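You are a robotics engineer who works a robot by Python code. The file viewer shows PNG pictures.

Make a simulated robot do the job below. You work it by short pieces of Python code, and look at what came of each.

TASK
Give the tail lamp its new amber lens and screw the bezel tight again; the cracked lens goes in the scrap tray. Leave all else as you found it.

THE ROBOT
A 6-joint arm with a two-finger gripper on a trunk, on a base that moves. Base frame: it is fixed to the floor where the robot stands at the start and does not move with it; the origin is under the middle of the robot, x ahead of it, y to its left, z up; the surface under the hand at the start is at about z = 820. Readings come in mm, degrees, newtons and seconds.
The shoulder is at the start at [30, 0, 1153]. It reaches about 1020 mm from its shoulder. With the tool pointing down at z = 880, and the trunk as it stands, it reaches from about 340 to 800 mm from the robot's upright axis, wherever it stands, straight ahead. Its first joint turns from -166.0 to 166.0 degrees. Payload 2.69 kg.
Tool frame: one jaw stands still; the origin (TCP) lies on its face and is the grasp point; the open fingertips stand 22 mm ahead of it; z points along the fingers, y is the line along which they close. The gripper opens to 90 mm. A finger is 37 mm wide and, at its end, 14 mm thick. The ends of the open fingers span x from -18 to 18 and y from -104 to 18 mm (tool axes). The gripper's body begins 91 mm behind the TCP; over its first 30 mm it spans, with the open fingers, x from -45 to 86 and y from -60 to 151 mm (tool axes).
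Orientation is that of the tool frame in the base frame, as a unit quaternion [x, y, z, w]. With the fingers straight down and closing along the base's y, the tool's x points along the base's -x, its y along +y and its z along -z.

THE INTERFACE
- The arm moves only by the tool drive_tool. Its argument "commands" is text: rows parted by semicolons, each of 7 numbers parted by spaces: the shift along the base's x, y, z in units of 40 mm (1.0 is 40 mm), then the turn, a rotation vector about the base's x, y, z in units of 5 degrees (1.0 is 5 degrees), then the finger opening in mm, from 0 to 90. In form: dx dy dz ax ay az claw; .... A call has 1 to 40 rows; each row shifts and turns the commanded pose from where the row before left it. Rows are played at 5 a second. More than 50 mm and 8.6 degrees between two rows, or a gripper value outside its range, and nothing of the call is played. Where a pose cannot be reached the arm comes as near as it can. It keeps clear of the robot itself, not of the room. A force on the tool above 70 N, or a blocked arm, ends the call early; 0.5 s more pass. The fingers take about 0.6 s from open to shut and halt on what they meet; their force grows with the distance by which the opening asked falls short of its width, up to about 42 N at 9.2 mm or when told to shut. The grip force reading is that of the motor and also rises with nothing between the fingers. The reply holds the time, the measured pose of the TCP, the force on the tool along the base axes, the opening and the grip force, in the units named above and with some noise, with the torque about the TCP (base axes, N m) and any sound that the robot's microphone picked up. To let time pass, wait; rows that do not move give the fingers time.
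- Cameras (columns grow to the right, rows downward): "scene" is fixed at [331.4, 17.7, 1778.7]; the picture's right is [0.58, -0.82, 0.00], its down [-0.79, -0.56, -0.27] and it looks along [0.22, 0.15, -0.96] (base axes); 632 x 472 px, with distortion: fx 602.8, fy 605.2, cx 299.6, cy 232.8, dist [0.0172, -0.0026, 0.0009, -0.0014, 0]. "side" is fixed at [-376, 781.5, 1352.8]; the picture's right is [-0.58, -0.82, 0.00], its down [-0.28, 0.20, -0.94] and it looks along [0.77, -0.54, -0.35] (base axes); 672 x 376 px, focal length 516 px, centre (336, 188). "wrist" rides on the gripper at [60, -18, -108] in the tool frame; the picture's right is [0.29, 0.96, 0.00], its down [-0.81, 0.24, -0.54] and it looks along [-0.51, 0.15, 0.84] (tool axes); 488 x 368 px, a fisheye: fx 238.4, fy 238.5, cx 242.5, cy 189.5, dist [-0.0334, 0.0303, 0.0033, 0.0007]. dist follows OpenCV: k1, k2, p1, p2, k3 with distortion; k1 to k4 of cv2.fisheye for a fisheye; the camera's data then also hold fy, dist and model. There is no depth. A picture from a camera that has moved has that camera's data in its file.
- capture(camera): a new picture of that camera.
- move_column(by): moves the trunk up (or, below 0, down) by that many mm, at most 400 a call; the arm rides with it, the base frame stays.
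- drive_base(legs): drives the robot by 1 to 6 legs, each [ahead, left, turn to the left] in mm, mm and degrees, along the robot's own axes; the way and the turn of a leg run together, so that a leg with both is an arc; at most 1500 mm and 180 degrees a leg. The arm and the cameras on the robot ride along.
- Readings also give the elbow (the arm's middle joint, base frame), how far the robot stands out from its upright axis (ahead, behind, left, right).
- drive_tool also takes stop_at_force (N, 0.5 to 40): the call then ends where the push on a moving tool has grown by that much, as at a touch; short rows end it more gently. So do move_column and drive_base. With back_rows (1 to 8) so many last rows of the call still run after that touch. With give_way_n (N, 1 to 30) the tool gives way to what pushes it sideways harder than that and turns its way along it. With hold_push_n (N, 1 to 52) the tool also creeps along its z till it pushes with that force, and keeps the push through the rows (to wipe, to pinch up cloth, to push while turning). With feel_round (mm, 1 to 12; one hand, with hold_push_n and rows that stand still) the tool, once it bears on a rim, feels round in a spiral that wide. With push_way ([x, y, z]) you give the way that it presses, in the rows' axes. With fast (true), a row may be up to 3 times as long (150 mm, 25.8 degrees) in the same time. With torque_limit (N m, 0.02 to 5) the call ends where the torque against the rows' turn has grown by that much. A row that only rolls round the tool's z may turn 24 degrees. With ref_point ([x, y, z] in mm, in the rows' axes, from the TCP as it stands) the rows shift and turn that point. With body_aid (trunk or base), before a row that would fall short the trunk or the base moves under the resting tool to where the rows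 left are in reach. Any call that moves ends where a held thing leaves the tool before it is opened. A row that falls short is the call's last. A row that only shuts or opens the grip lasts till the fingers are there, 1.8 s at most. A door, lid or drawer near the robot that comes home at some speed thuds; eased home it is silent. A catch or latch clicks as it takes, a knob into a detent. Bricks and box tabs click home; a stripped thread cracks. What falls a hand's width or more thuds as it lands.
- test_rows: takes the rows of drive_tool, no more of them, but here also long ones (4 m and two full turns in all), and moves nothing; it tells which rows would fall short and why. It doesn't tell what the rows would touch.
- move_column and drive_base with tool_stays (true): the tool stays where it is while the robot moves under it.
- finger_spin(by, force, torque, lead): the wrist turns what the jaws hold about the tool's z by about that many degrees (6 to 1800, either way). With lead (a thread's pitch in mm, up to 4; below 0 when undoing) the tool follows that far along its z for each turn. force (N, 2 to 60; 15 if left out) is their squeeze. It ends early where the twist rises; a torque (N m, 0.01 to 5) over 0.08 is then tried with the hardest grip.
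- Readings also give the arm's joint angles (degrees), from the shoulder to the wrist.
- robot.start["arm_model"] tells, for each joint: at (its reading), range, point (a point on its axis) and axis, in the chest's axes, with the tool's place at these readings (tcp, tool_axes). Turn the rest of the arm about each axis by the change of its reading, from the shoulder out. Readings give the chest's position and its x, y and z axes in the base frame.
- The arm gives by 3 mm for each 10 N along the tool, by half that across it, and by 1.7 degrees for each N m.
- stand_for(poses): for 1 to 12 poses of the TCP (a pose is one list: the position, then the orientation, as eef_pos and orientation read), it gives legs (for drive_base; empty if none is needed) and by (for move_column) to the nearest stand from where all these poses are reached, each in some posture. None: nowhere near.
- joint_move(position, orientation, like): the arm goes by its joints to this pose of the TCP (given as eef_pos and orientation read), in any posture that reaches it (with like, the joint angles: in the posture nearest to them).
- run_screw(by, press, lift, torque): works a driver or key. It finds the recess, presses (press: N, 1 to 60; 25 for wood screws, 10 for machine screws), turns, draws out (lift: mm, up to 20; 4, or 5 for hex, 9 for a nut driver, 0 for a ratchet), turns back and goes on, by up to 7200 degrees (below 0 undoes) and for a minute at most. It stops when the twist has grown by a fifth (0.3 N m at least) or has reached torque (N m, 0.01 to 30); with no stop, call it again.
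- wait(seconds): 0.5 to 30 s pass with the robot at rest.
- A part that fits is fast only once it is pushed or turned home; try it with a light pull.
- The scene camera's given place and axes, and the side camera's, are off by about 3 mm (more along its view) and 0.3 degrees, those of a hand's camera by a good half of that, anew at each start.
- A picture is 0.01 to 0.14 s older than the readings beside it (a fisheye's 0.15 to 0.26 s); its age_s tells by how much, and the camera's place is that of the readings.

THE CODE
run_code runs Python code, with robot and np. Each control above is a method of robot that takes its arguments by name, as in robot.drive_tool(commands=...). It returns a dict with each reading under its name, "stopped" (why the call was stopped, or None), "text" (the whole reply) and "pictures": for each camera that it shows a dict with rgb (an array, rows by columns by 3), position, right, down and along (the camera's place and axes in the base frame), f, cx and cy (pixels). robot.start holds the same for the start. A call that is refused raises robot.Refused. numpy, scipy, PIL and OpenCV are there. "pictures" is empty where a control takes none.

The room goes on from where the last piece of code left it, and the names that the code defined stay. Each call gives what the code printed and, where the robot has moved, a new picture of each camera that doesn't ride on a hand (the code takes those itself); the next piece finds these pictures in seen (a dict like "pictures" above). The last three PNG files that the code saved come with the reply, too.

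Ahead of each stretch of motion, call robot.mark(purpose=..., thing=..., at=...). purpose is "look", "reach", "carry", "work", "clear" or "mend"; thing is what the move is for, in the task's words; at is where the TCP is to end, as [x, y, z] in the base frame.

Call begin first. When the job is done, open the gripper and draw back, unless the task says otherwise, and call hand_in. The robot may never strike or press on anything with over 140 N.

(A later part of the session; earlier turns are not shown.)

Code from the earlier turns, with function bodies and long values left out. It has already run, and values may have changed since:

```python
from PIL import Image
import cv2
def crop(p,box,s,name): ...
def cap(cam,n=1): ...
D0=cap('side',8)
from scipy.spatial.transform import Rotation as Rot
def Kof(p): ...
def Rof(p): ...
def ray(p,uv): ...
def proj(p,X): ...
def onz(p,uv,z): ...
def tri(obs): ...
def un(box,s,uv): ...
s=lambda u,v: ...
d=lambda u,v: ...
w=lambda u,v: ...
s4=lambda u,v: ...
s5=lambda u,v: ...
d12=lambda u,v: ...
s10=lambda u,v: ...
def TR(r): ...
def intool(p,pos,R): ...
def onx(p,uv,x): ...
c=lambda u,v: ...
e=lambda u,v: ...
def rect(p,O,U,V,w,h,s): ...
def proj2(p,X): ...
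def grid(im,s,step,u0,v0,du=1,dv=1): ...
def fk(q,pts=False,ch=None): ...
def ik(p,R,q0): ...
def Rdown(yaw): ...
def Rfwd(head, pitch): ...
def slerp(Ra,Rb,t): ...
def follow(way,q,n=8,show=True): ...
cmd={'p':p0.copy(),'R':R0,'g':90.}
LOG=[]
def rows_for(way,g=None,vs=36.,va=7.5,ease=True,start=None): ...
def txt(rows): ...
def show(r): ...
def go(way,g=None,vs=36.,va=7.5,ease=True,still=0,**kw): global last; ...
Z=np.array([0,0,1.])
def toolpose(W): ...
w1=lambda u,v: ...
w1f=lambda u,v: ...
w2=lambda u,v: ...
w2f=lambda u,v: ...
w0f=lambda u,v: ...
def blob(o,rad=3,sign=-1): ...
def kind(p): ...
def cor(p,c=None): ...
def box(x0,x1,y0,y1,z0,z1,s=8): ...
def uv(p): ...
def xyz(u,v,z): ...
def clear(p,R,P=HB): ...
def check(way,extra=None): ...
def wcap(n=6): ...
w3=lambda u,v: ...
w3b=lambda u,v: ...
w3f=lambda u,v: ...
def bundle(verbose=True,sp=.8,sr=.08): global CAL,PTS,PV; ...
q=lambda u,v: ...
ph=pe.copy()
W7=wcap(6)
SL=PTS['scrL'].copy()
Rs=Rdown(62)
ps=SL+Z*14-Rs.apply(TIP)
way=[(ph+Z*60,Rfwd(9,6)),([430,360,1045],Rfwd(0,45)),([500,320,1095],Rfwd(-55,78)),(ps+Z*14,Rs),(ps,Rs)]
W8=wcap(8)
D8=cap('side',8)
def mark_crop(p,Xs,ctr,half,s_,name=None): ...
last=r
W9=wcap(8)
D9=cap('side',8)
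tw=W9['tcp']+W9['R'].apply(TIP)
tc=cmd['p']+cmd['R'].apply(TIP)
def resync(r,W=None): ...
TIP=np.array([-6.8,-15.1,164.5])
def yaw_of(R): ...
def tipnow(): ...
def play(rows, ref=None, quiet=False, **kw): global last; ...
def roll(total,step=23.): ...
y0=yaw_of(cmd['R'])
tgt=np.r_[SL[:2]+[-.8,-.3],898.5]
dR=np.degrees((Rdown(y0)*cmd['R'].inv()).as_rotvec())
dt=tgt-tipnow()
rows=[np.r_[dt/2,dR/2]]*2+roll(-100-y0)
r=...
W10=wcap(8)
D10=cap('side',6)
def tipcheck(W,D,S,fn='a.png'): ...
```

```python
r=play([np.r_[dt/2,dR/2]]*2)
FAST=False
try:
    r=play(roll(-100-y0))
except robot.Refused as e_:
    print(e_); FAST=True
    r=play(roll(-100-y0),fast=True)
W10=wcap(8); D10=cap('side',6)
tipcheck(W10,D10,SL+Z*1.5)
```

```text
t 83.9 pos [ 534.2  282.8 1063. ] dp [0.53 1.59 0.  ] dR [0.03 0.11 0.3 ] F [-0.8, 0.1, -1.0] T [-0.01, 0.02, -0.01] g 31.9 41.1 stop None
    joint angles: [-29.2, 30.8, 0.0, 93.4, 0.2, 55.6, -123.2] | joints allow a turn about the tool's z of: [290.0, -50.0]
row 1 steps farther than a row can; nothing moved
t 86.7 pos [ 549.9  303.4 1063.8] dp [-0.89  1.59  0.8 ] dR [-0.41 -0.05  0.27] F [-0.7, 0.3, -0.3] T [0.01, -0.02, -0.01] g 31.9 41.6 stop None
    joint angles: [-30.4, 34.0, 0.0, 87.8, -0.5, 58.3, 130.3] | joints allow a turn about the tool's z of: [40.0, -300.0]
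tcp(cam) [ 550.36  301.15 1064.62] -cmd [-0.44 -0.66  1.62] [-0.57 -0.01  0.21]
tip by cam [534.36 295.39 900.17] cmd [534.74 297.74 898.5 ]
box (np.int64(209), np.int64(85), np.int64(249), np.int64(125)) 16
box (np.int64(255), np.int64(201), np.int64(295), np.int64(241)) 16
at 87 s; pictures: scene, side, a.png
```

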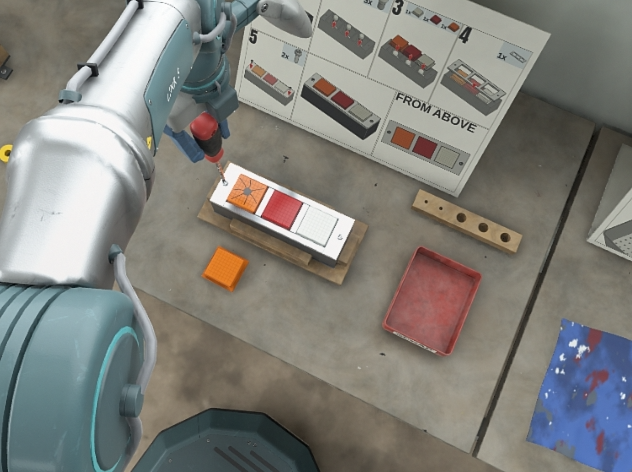

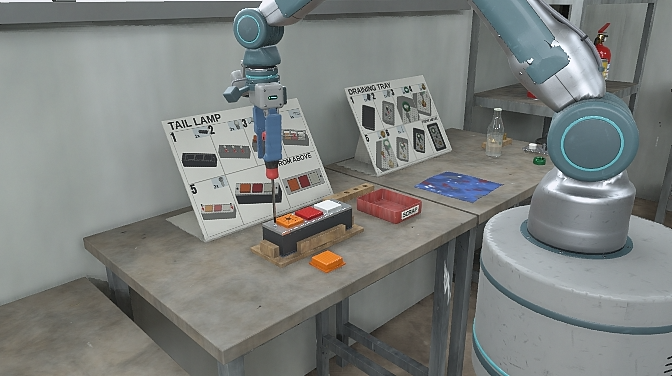

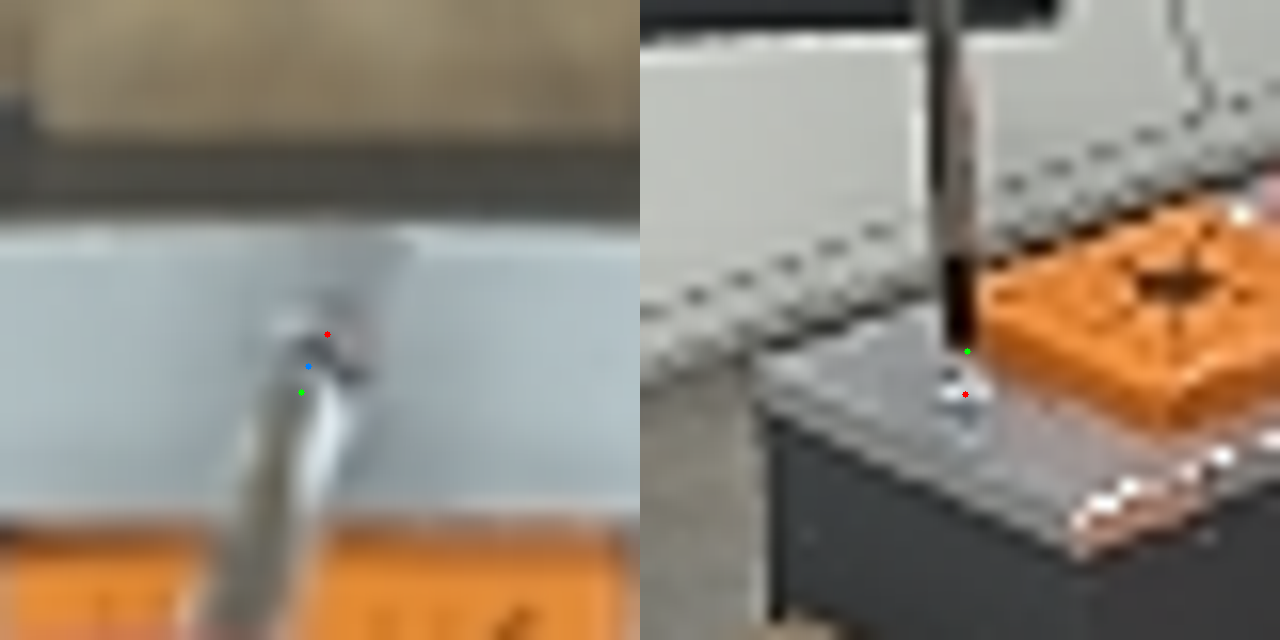

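```python
corr=cmd['R'].apply([0.7,0.5,0]); print(corr)
r=play([np.r_[corr[:2],-3,0,0,0]]+[[0,0,-1.2,0,0,0]]*9,stop_at_force=6)
print(tipnow())
W11=wcap(6); D11=cap('side',6)
tipcheck(W11,D11,SL+Z*1.5)
```

```text
[ 0.61  0.6  -0.  ]
t 88.8 pos [ 551.1  301.2 1056.6] dp [-0.31 -1.22  7.4 ] dR [-0.31  0.19 -0.14] F [-0.8, -0.7, 0.4] T [-0.07, -0.09, 0.02] g 31.9 42.2 stop stopped in row 8: the force on the tool changed by as much as was asked; the commanded pose now lies on the row's line, as far along as the tool got
    joint angles: [-30.2, 34.6, 0.0, 87.7, -0.2, 57.9, 130.4] | joints allow a turn about the tool's z of: [40.0, -300.0] | stopped in row 8: the force on the tool changed by as much as was asked; the commanded pose now lies on the row's line, as far along as the tool got
STOP stopped in row 8: the force on the tool changed by as much as was asked; the commanded pose now lies on the row's line, as far along as the tool got
[535.05 296.42 893.06]
tcp(cam) [ 552.28  302.11 1058.34] -cmd [0.59 0.45 0.87] [-0.1   0.01  0.06]
tip by cam [535.61 296.56 893.94] cmd [535.05 296.42 893.06]
box (np.int64(208), np.int64(87), np.int64(248), np.int64(127)) 16
box (np.int64(255), np.int64(201), np.int64(295), np.int64(241)) 16
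at 89 s; pictures: scene, side, a.png
```

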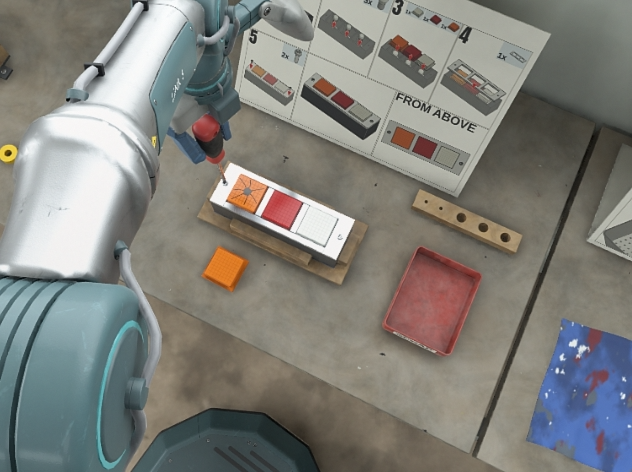

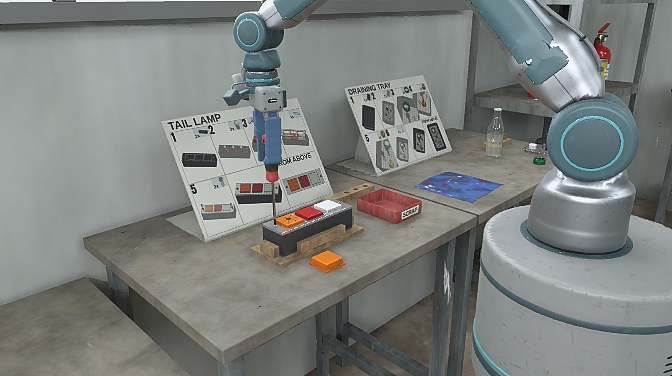

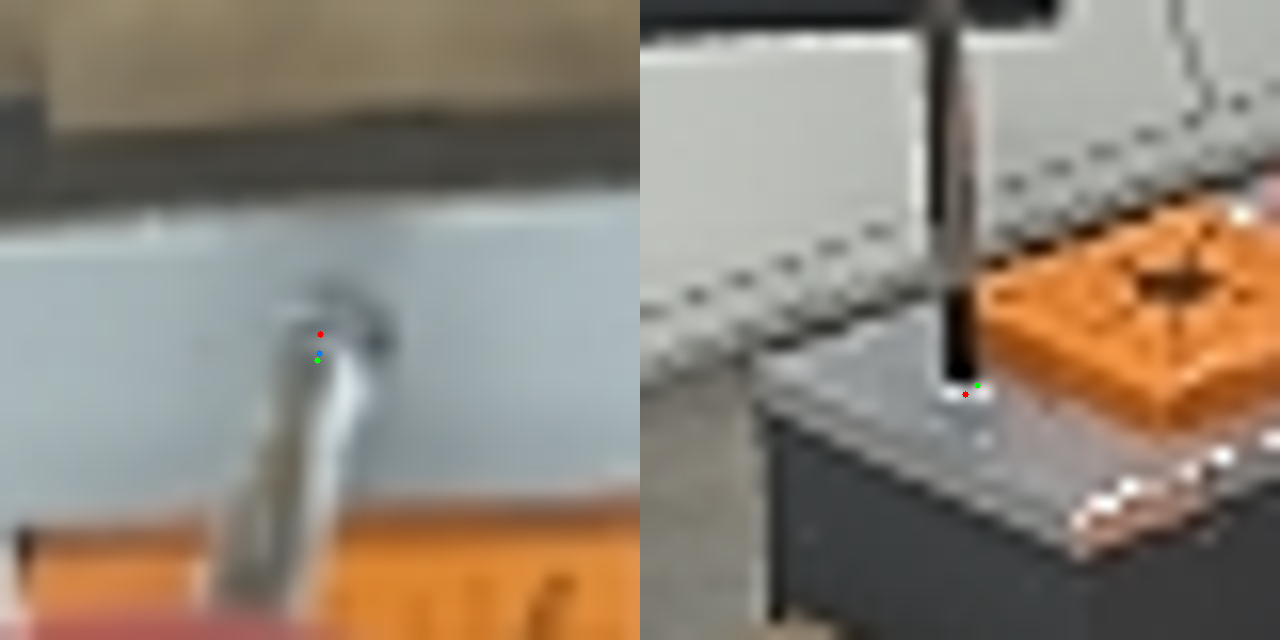

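```python
def tipread(r):
    p,R=TR(r); W=robot.capture(camera='wrist')['pictures']['wrist']; p2,R2=toolpose(W); return (p+R.apply(TIP)+p2+R2.apply(TIP))/2
c_=cmd['R'].apply([0.2,0.8,0])
r=play([np.r_[c_[:2],0,0,0,0]]+[[0,0,0,0,0,0]]*2+[[0,0,0,0,0,7.5]]*12,hold_push_n=8)
print(tipread(r),tipnow())
W12=wcap(6); D12=cap('side',6)
tipcheck(W12,D12,SL+Z*1.5)
```

```text
t 92.3 pos [ 531.4  315.5 1056.5] dp [ 0.76  2.39 -0.97] dR [-0.05  0.21  0.21] F [-0.2, 0.4, 7.8] T [-0.1, -0.06, 0.02] g 31.9 42.3 stop None
    joint angles: [-32.3, 33.1, 0.0, 90.6, -0.4, 56.0, 42.4] | joints allow a turn about the tool's z of: [130.0, -210.0]
[535.84 298.89 892.17] [535.87 296.47 893.06]
tcp(cam) [ 530.64  315.59 1056.69] -cmd [-0.    2.48 -0.78] [0.02 0.13 0.2 ]
tip by cam [535.56 299.03 892.26] cmd [535.87 296.47 893.06]
box (np.int64(207), np.int64(89), np.int64(247), np.int64(129)) 16
box (np.int64(255), np.int64(201), np.int64(295), np.int64(241)) 16
at 92 s; pictures: scene, side, a.png
```

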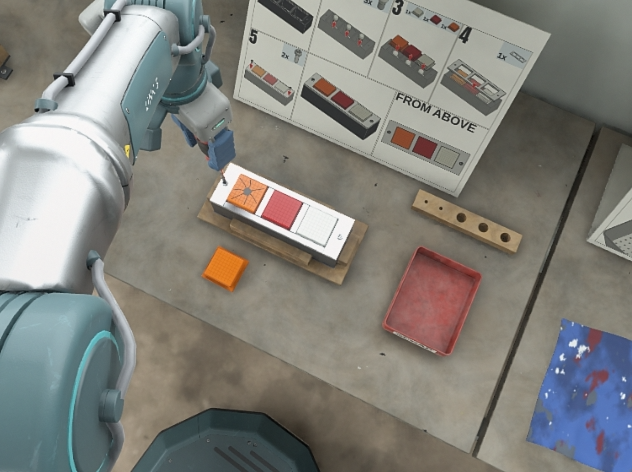

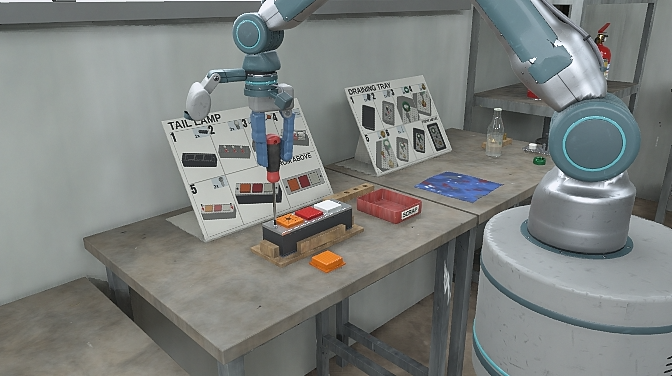

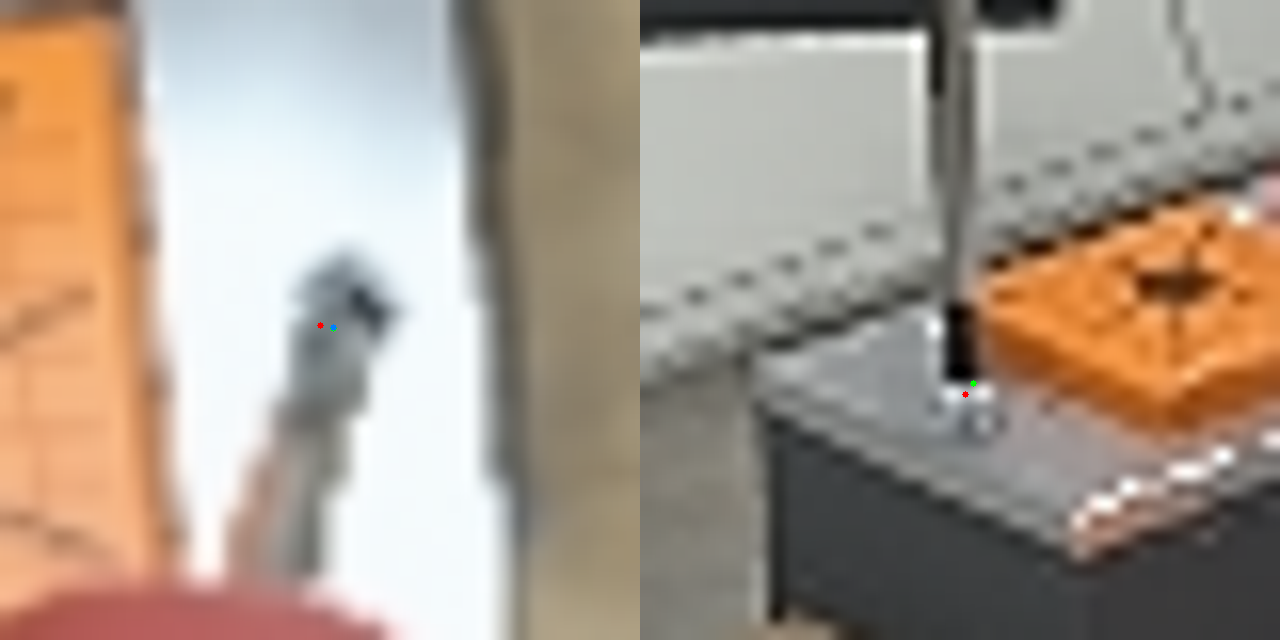

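```python
def collar(D,S):
    c0=S+Z*115; u0,v0=np.round(proj(cor(D),c0)[0]).astype(int)
    a=np.mean(D['ims'],0)[v0-12:v0+12,u0-12:u0+12]; b=np.mean(D0['ims'],0)[v0-12:v0+12,u0-12:u0+12]
    red=np.clip((a[...,0]-(a[...,1]+a[...,2])/2)/(a.sum(2)/3+20)-.15,0,.35)
    yy,xx=np.mgrid[v0-12:v0+12,u0-12:u0+12]; c_=np.array([(xx*red).sum(),(yy*red).sum()])/red.sum()
    q_=cor(D); dd=ray(q_,c_); t=((S[:2]-q_['position'][:2])@dd[:2])/(dd[:2]@dd[:2]); return q_['position']+t*dd
for D in (D8,D10,D11,D12): print(collar(D,SL))
r=play(roll(180,20)+[[0]*6]*2,fast=True)
D13=cap('side',6); print(tipread(r),collar(D13,SL))
W13=wcap(4); tipcheck(W13,D13,SL+Z*2)
```

```text
[ 535.74  298.42 1016.65]
[ 536.84  300.49 1009.59]
[ 536.98  300.77 1004.08]
[ 536.08  299.04 1002.67]
t 94.8 pos [ 541.4  282.1 1055.2] dp [ 0.29  2.26 -2.27] dR [0.2  0.24 0.21] F [-1.6, -0.6, 8.6] T [0.1, 0.37, 0.01] g 31.9 42.1 stop None
    mean force: [-2.0, -0.57, 8.72] | joint angles: [-28.6, 32.4, 0.0, 92.0, 0.9, 56.0, -142.0] | joints allow a turn about the tool's z of: [310.0, -30.0]
[535.58 299.07 891.75] [ 536.88  300.57 1004.49]
tcp(cam) [ 541.87  281.36 1056.91] -cmd [ 0.76  1.52 -0.56] [0.3  0.29 0.15]
tip by cam [535.76 298.84 892.62] cmd [535.87 296.47 893.06]
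box (np.int64(208), np.int64(89), np.int64(248), np.int64(129)) 16
box (np.int64(255), np.int64(201), np.int64(295), np.int64(241)) 16
at 95 s; pictures: scene, side, a.png
```

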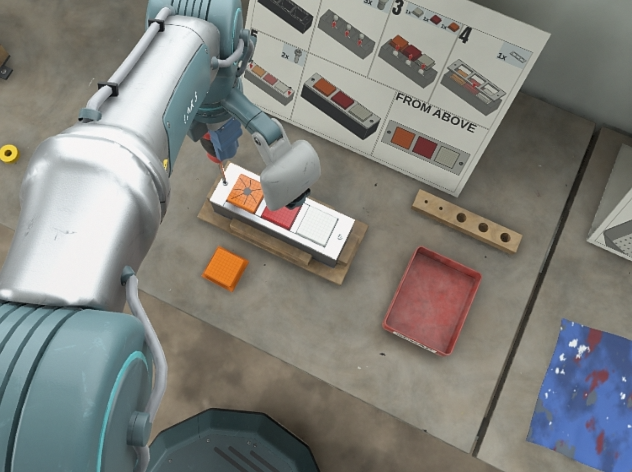

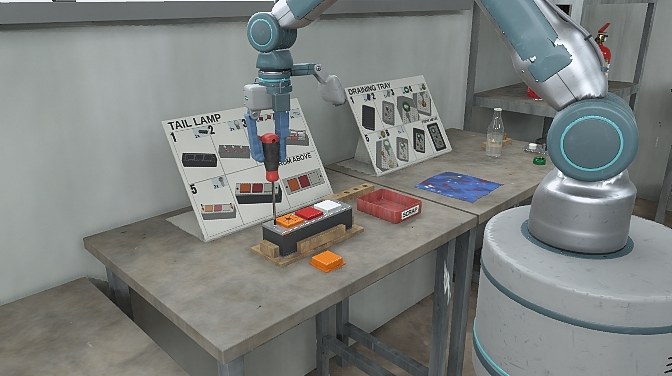

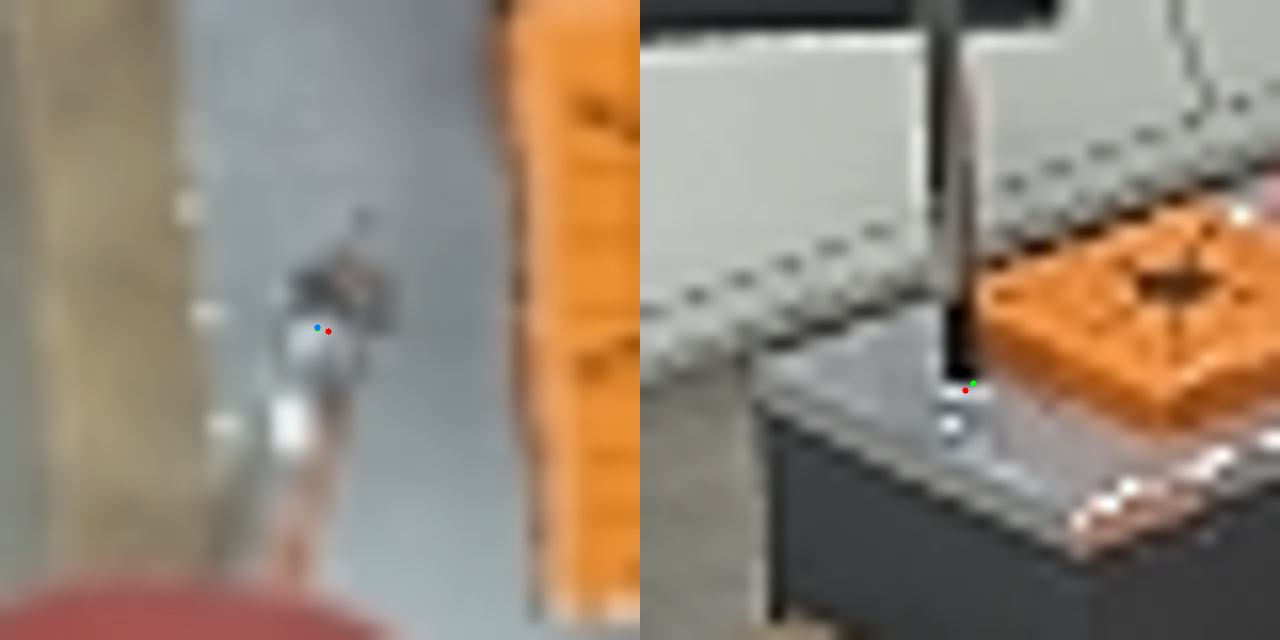

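```python
def tipforce(r):
    F=np.array(r.get('mean force',r['contact_force']),float); T=np.array(r['ft_torque']); a=cmd['R'].apply(TIP)/1000
    return np.array([(T[1]+a[0]*F[2])/a[2],(a[1]*F[2]-T[0])/a[2],F[2]+1.1])
Z6=[0]*6
acc={'z':0.,'turn':0.}
def cycle(sg=1,shift=(0,0),dz=0.,lift=7.,ang=275.,lead=.5,**kw):
    r=play([[0,0,lift*.6,0,0,0],[shift[0],shift[1],lift*.4,0,0,0]]+roll(-sg*ang,24)+[Z6,[0,0,-lift/2,0,0,0],[0,0,-lift/2+dz,0,0,0],Z6,Z6],fast=True,quiet=True)
    f1=tipforce(r); t1=tipread(r)
    if r['stopped']: return None
    rr=roll(sg*ang,22)
    for a in rr: a[2]=sg*lead*abs(a[5])/ang
    r=play(rr+[Z6]*2,fast=True,quiet=True,**kw)
    f2=tipforce(r); t2=tipread(r); acc['z']+=dz+sg*lead; acc['turn']+=270
    snd=[l for x in LOG[-2:] for l in x['text'].split('\n') if 'sound' in l or 'click' in l or 'heard' in l]
    print('t',r['t'],'in',f1,t1,'| end',f2,t2,'Tz',r['ft_torque'][2],'acc',round(acc['z'],2),acc['turn'],snd)
    return f1,f2
TIP=np.array([-6.1,-15.2,164.5])
o=cycle(shift=(-1.4,-.1),dz=.3)
o=cycle()
D14=cap('side',6); W14=wcap(4); tipcheck(W14,D14,SL+Z*3)
```

```text
t 102.2 in [0.39 0.32 8.41] [534.81 297.05 892.1 ] | end [-0.58  0.37  8.86] [534.68 299.21 892.38] Tz -0.01 acc 0.8 270.0 []
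t 109.6 in [-0.02 -0.26  9.76] [535.68 296.75 893.43] | end [-1.19  0.72 10.87] [533.78 299.43 893.26] Tz 0.03 acc 1.3 540.0 []
tcp(cam) [ 538.65  281.29 1058.48] -cmd [-1.06  1.55 -0.29] [ 0.74  0.12 -0.21]
tip by cam [533.84 300.04 894.31] cmd [535.18 296.35 894.36]
box (np.int64(209), np.int64(87), np.int64(249), np.int64(127)) 16
box (np.int64(255), np.int64(200), np.int64(295), np.int64(240)) 16
at 110 s; pictures: scene, side, a.png
```

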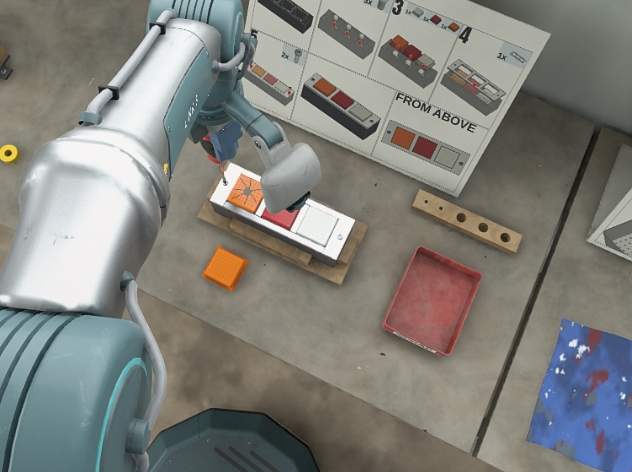

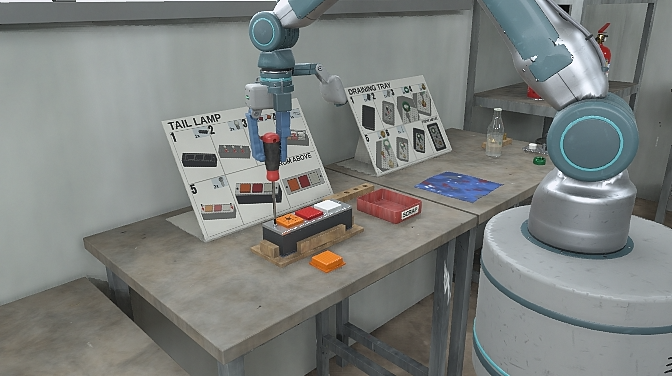

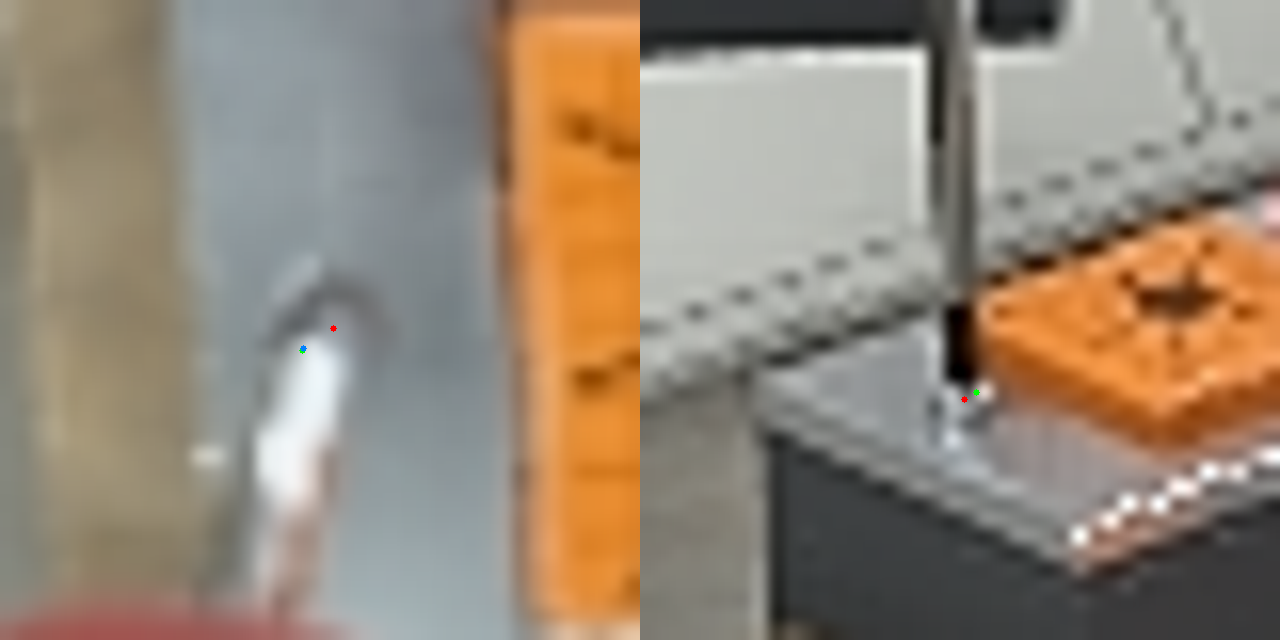

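```python
H=[acc['z']+.3*o[1][2]]
def undo(n,Ft=6.5):
    global o
    for i in range(n):
        dz=float(np.clip((o[1][2]-Ft)*.2,-.6,.8)); sh=np.clip((o[0][:2]+o[1][:2])/2*.25,-.3,.3)
        o=cycle(shift=sh,dz=dz,lead=.58)
        if o is None: return
        H.append(acc['z']+.3*o[1][2]); print('   h',round(H[-1],2),'rise',round(H[-1]-H[-2],2))
        if o[1][2]<2.5 or (len(H)>2 and H[-1]-H[-3]<.45): print('no more rise'); break
undo(6)
D14=cap('side',6); W14=wcap(4); tipcheck(W14,D14,SL+Z*7)
```

```text
t 117.1 in [-0.51 -0.18 14.42] [535.64 298.55 896.23] | end [-1.18  0.62 11.2 ] [534.52 298.18 893.51] Tz 0.0 acc 2.68 810.0 []
   h 6.04 rise 1.48
STOP stopped in row 12: the held thing left the tool; the commanded pose is now the measured one
t 124.8 in [-0.09 -0.81  6.73] [533.73 297.02 893.28] | end [ 0.25 -0.03  0.8 ] [533.71 296.02 890.07] Tz 0.01 acc 4.06 1080.0 []
   h 4.3 rise -1.74
no more rise
tcp(cam) [ 527.08  280.56 1055.17] -cmd [-0.91  0.33  0.63] [-0.08  0.05 -0.06]
tip by cam [532.67 296.11 890.68] cmd [533.71 296.02 890.07]
box (np.int64(204), np.int64(89), np.int64(244), np.int64(129)) 16
box (np.int64(254), np.int64(199), np.int64(294), np.int64(239)) 16
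at 125 s; pictures: scene, side, a.png
```

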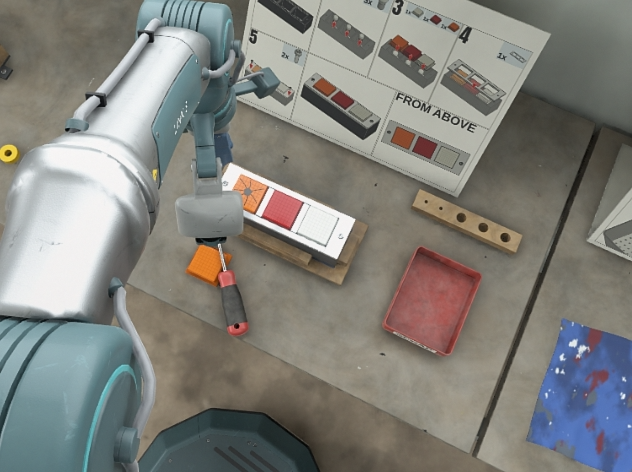

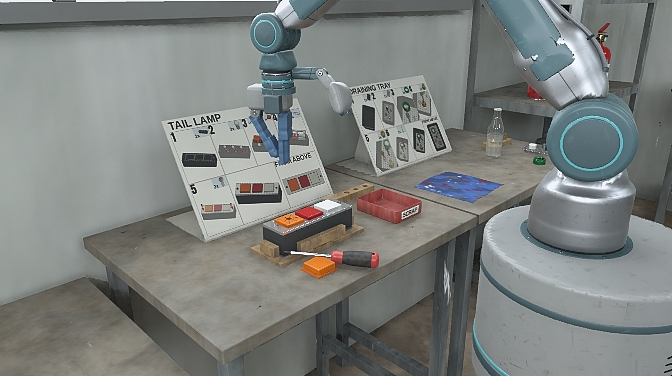

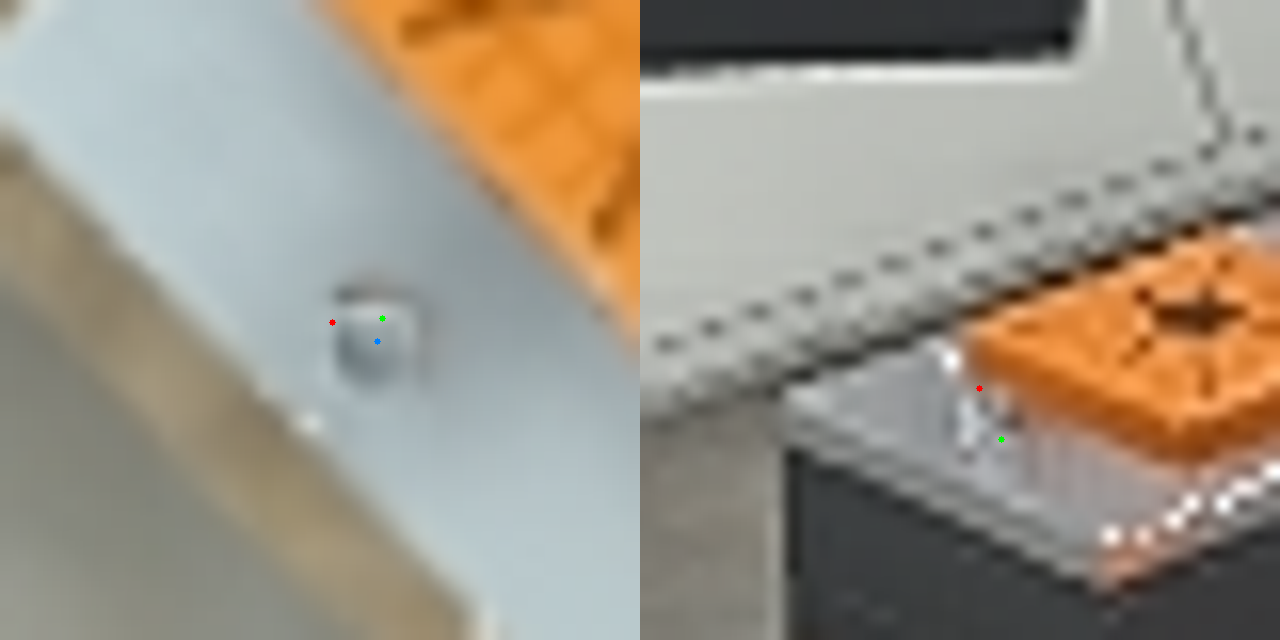

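```python
for x in LOG[-9:]: print(x['t'],x['gripper_width'],x['finger_force'],x.get('mean force'),x['ft_torque'])
print(LOG[-1]['text'])
S14=cap('scene',8)
ims=[np.array(Image.fromarray(W['rgb']).crop((135,85,275,265)).resize((420,540),Image.BICUBIC)) for W in (W7,W8,W9,W11,W12,W13)]
Image.fromarray(np.vstack([np.hstack([grid(i,3,20,135,85) for i in ims[:3]]),np.hstack([grid(i,3,20,135,85) for i in ims[3:]])])).save('a.png')
crop(W14,(0,0,488,368),2.5,'b.png')
a=Image.fromarray(S14['rgb']).crop((170,150,290,350)).resize((600,1000),Image.BICUBIC); b=Image.fromarray(D14['rgb']).crop((245,175,395,300)).resize((1200,1000),Image.BICUBIC)
Image.fromarray(np.hstack([np.array(a),np.array(b)])).save('c.png')
```

```text
94.8 31.9 42.1 [-2.0, -0.57, 8.72] [0.1, 0.37, 0.01]
98.9 31.9 42.6 [0.35, 0.07, 7.31] [0.03, 0.06, -0.02]
102.2 31.9 41.8 [-0.56, 0.76, 7.76] [0.19, 0.13, -0.01]
106.3 31.9 41.8 [0.17, -0.34, 8.66] [-0.07, 0.15, -0.01]
109.6 31.9 42.2 [-1.73, -0.04, 9.77] [0.28, 0.24, 0.03]
113.7 31.9 41.7 [-0.47, -0.57, 13.32] [-0.07, 0.31, 0.01]
117.1 31.9 42.7 [-1.14, 0.13, 10.1] [0.27, 0.24, 0.0]
122.0 31.9 42.0 [0.04, -0.52, 5.63] [-0.15, 0.11, 0.02]
124.8 0.0 29.7 None [-0.01, -0.04, 0.01]
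t: 124.8
eef_pos: [528.9, 279.9, 1053.9]
orientation: [0.915, -0.403, -0.005, -0.002]
contact_force: [-0.2, -0.5, -0.3]
ft_torque: [-0.01, -0.04, 0.01]
gripper_width: 0.0
finger_force: 29.7
joint angles: [-29.2, 30.8, 0.0, 94.8, 0.5, 54.4, -103.5]
elbow: [240.2, 115.9, 1480.9]
joints allow a turn about the tool's z of: [270.0, -70.0]
trunk travel left (down, up): [-222.0, 318.0]
robot x, y, heading: [2.4, 1.8, -0.2]
stands out: [608.0, 270.0, 338.0, 270.0]
chest position: [4.1, 1.4, 1153.4]
chest axes: [[1.0, 0.0, -0.0029], [0.0, 1.0, -0.0013], [0.0029, 0.0013, 1.0]]
stopped in row 12: the held thing left the tool; the commanded pose is now the measured one
at 125 s; pictures: a.png, b.png, c.png
```

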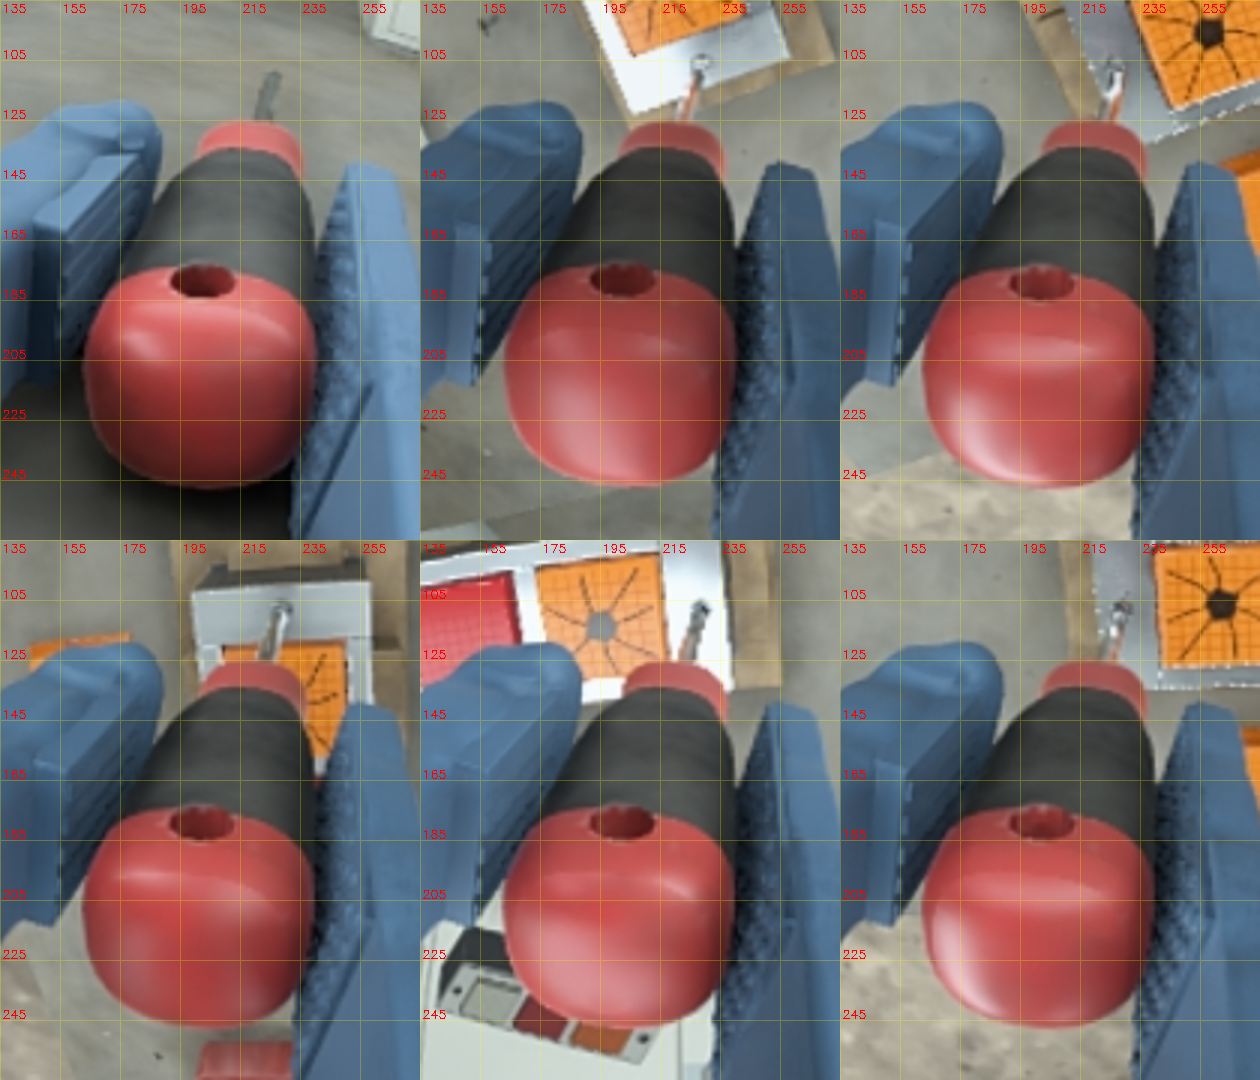

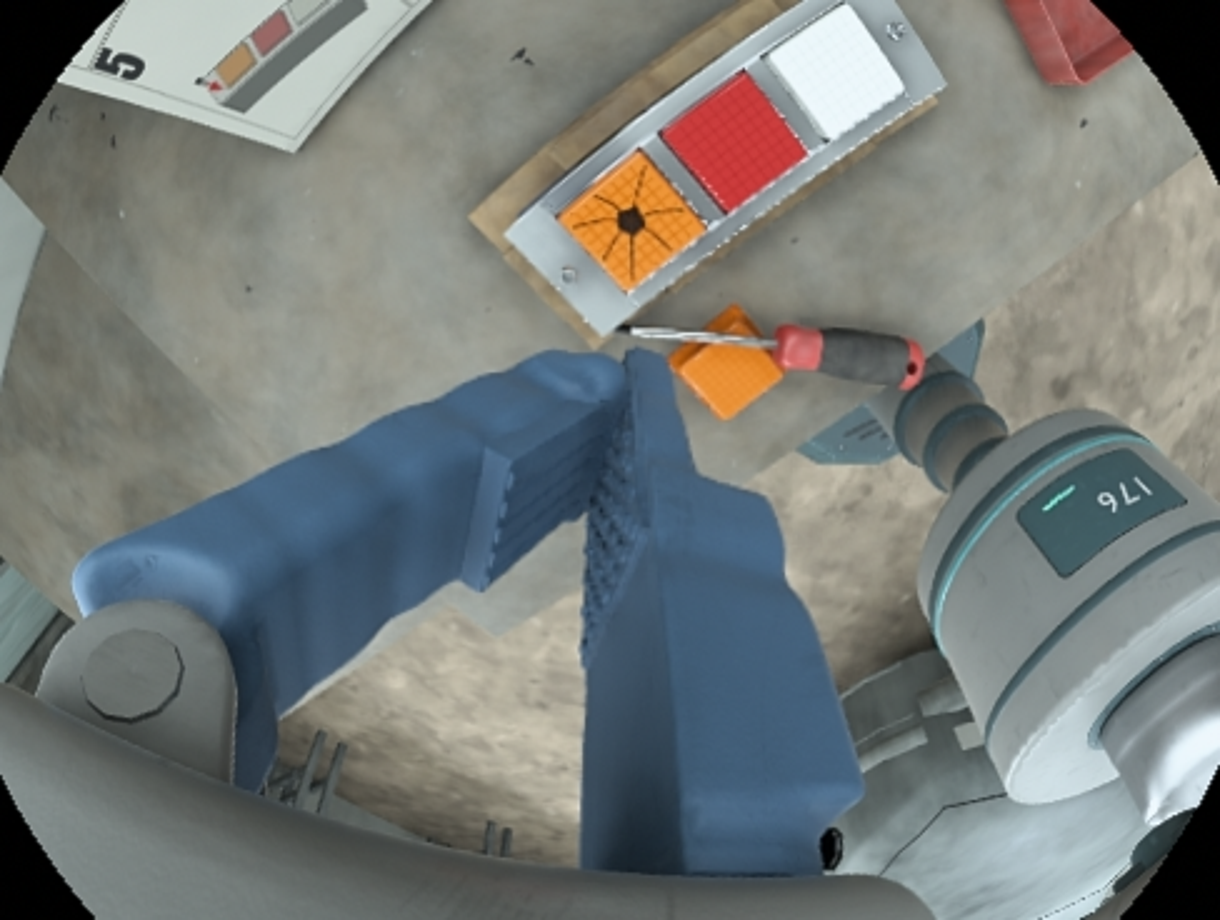

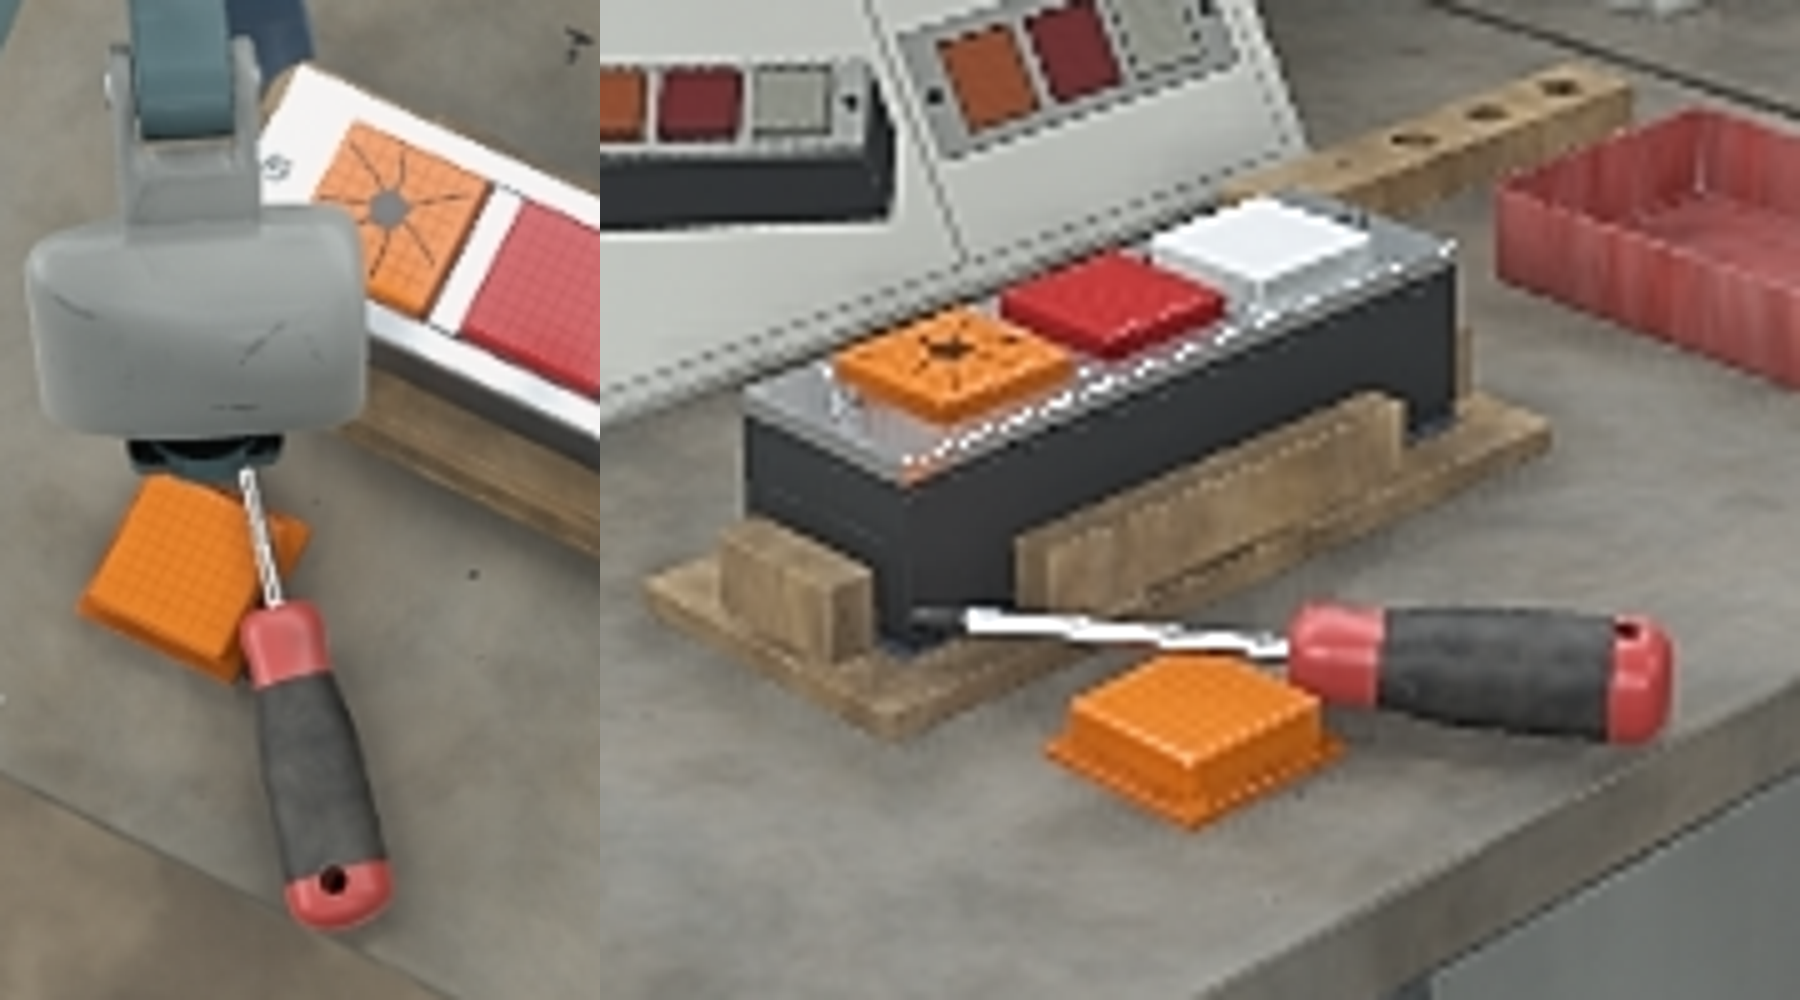

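```python
sa=lambda u,v:(cor(S14),un((170,150),5,(u,v))); da=lambda u,v:(cor(D14),un((245,175),8,(u-600,v))); wa=lambda u,v:(cor(W14),un((0,0),2.5,(u,v)))
tp=tri([da(908,614),wa(614,328)]); co=tri([sa(274,606),da(1292,652),wa(777,346)]); ho=tri([sa(333,881),da(1627,631),wa(911,368)]); re=tri([sa(345,925),da(1668,682),wa(923,366)])
print(tp,co,ho,re,sep='\n')
ax=tp[0]-re[0]; print(np.linalg.norm(ax)); ax/=np.linalg.norm(ax); hd=np.degrees(np.arctan2(ax[1],ax[0])); print(hd,np.degrees(np.arcsin(ax[2])),uv(re[0]))
bx=np.array([-ax[1],ax[0],0]); bx/=np.linalg.norm(bx)
ims=[grid(rect(cor(p),re[0]-ax*20+bx*40,ax,-bx,240,80,5.5),5.5,10,-20,40,1,-1) for p in (W14,S14)]
Image.fromarray(np.vstack(ims)).save('a.png')
```

```text
(array([487.87, 302.84, 850.12]), [[1.8, -0.1], [-2.7, 0.1]])
(array([427.65, 224.73, 840.86]), [[0.2, 0.7], [0.2, -0.4], [-1.1, -0.0]])
(array([373.02, 154.03, 847.67]), [[3.0, -0.3], [0.5, -0.1], [-1.8, 2.4]])
(array([364.34, 144.37, 835.34]), [[2.9, 0.2], [1.4, -1.0], [-3.5, 2.0]])
201.47156249700964
52.06252215109565 4.2073525684421345 [383.46  80.92 835.34]
at 125 s; pictures: a.png
```

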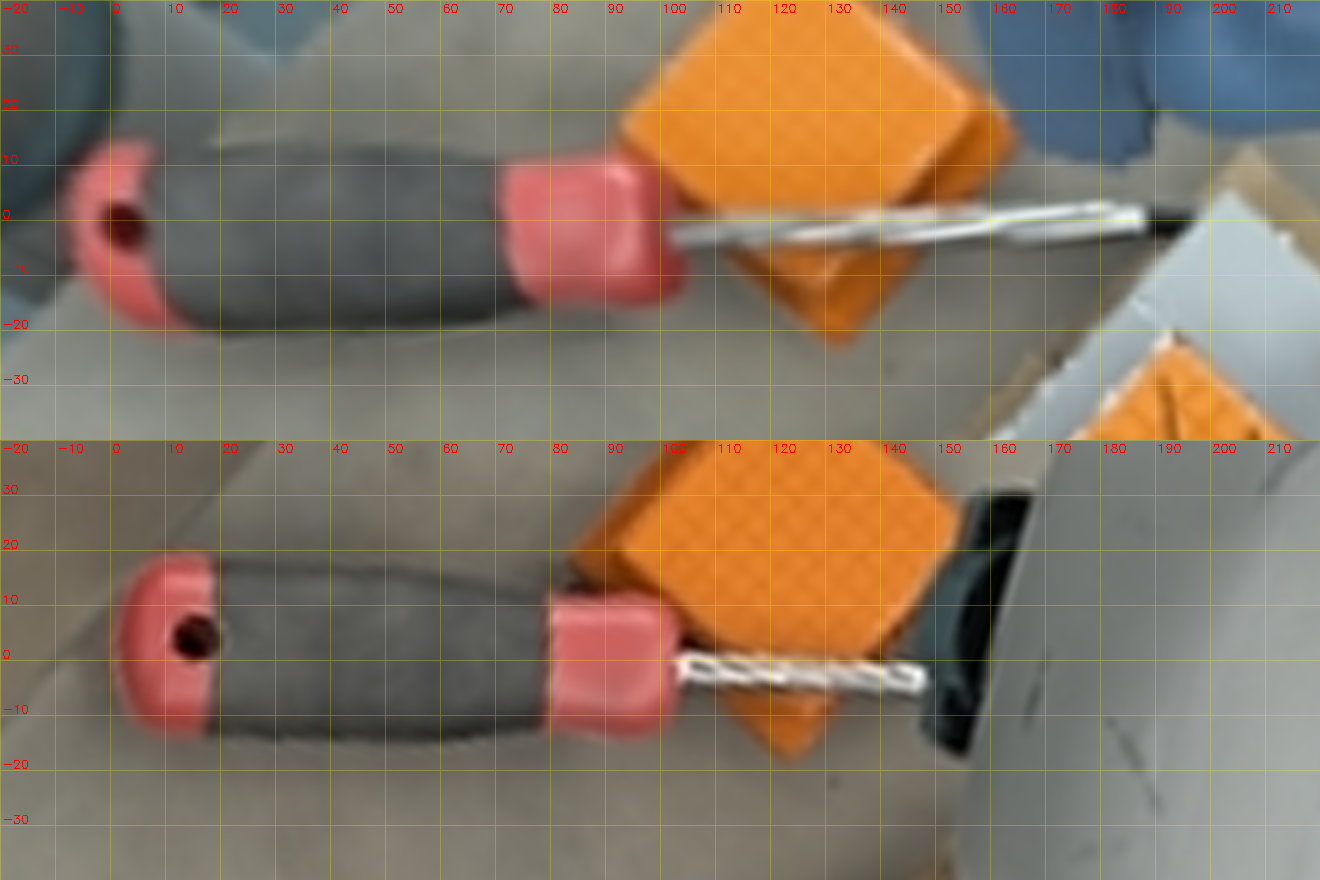

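```python
W15=wcap(6); S15=cap('scene',6); D15=cap('side',6)
ims=[grid(rect(cor(p),re[0]-ax*20+bx*40,ax,-bx,240,80,5.5),5.5,10,-20,40,1,-1) for p in (W15,S15)]
Image.fromarray(np.vstack(ims)).save('a.png')
crop(D15,(245,175,395,300),8,'b.png')
print(np.abs(S15['rgb'].astype(int)-S14['rgb'])[240:345,180:260].max())
```

```text
tcp(cam) [ 527.08  280.56 1055.17] -cmd [-0.91  0.33  0.63] [-0.08  0.05 -0.06]
2
at 125 s; pictures: a.png, b.png
```

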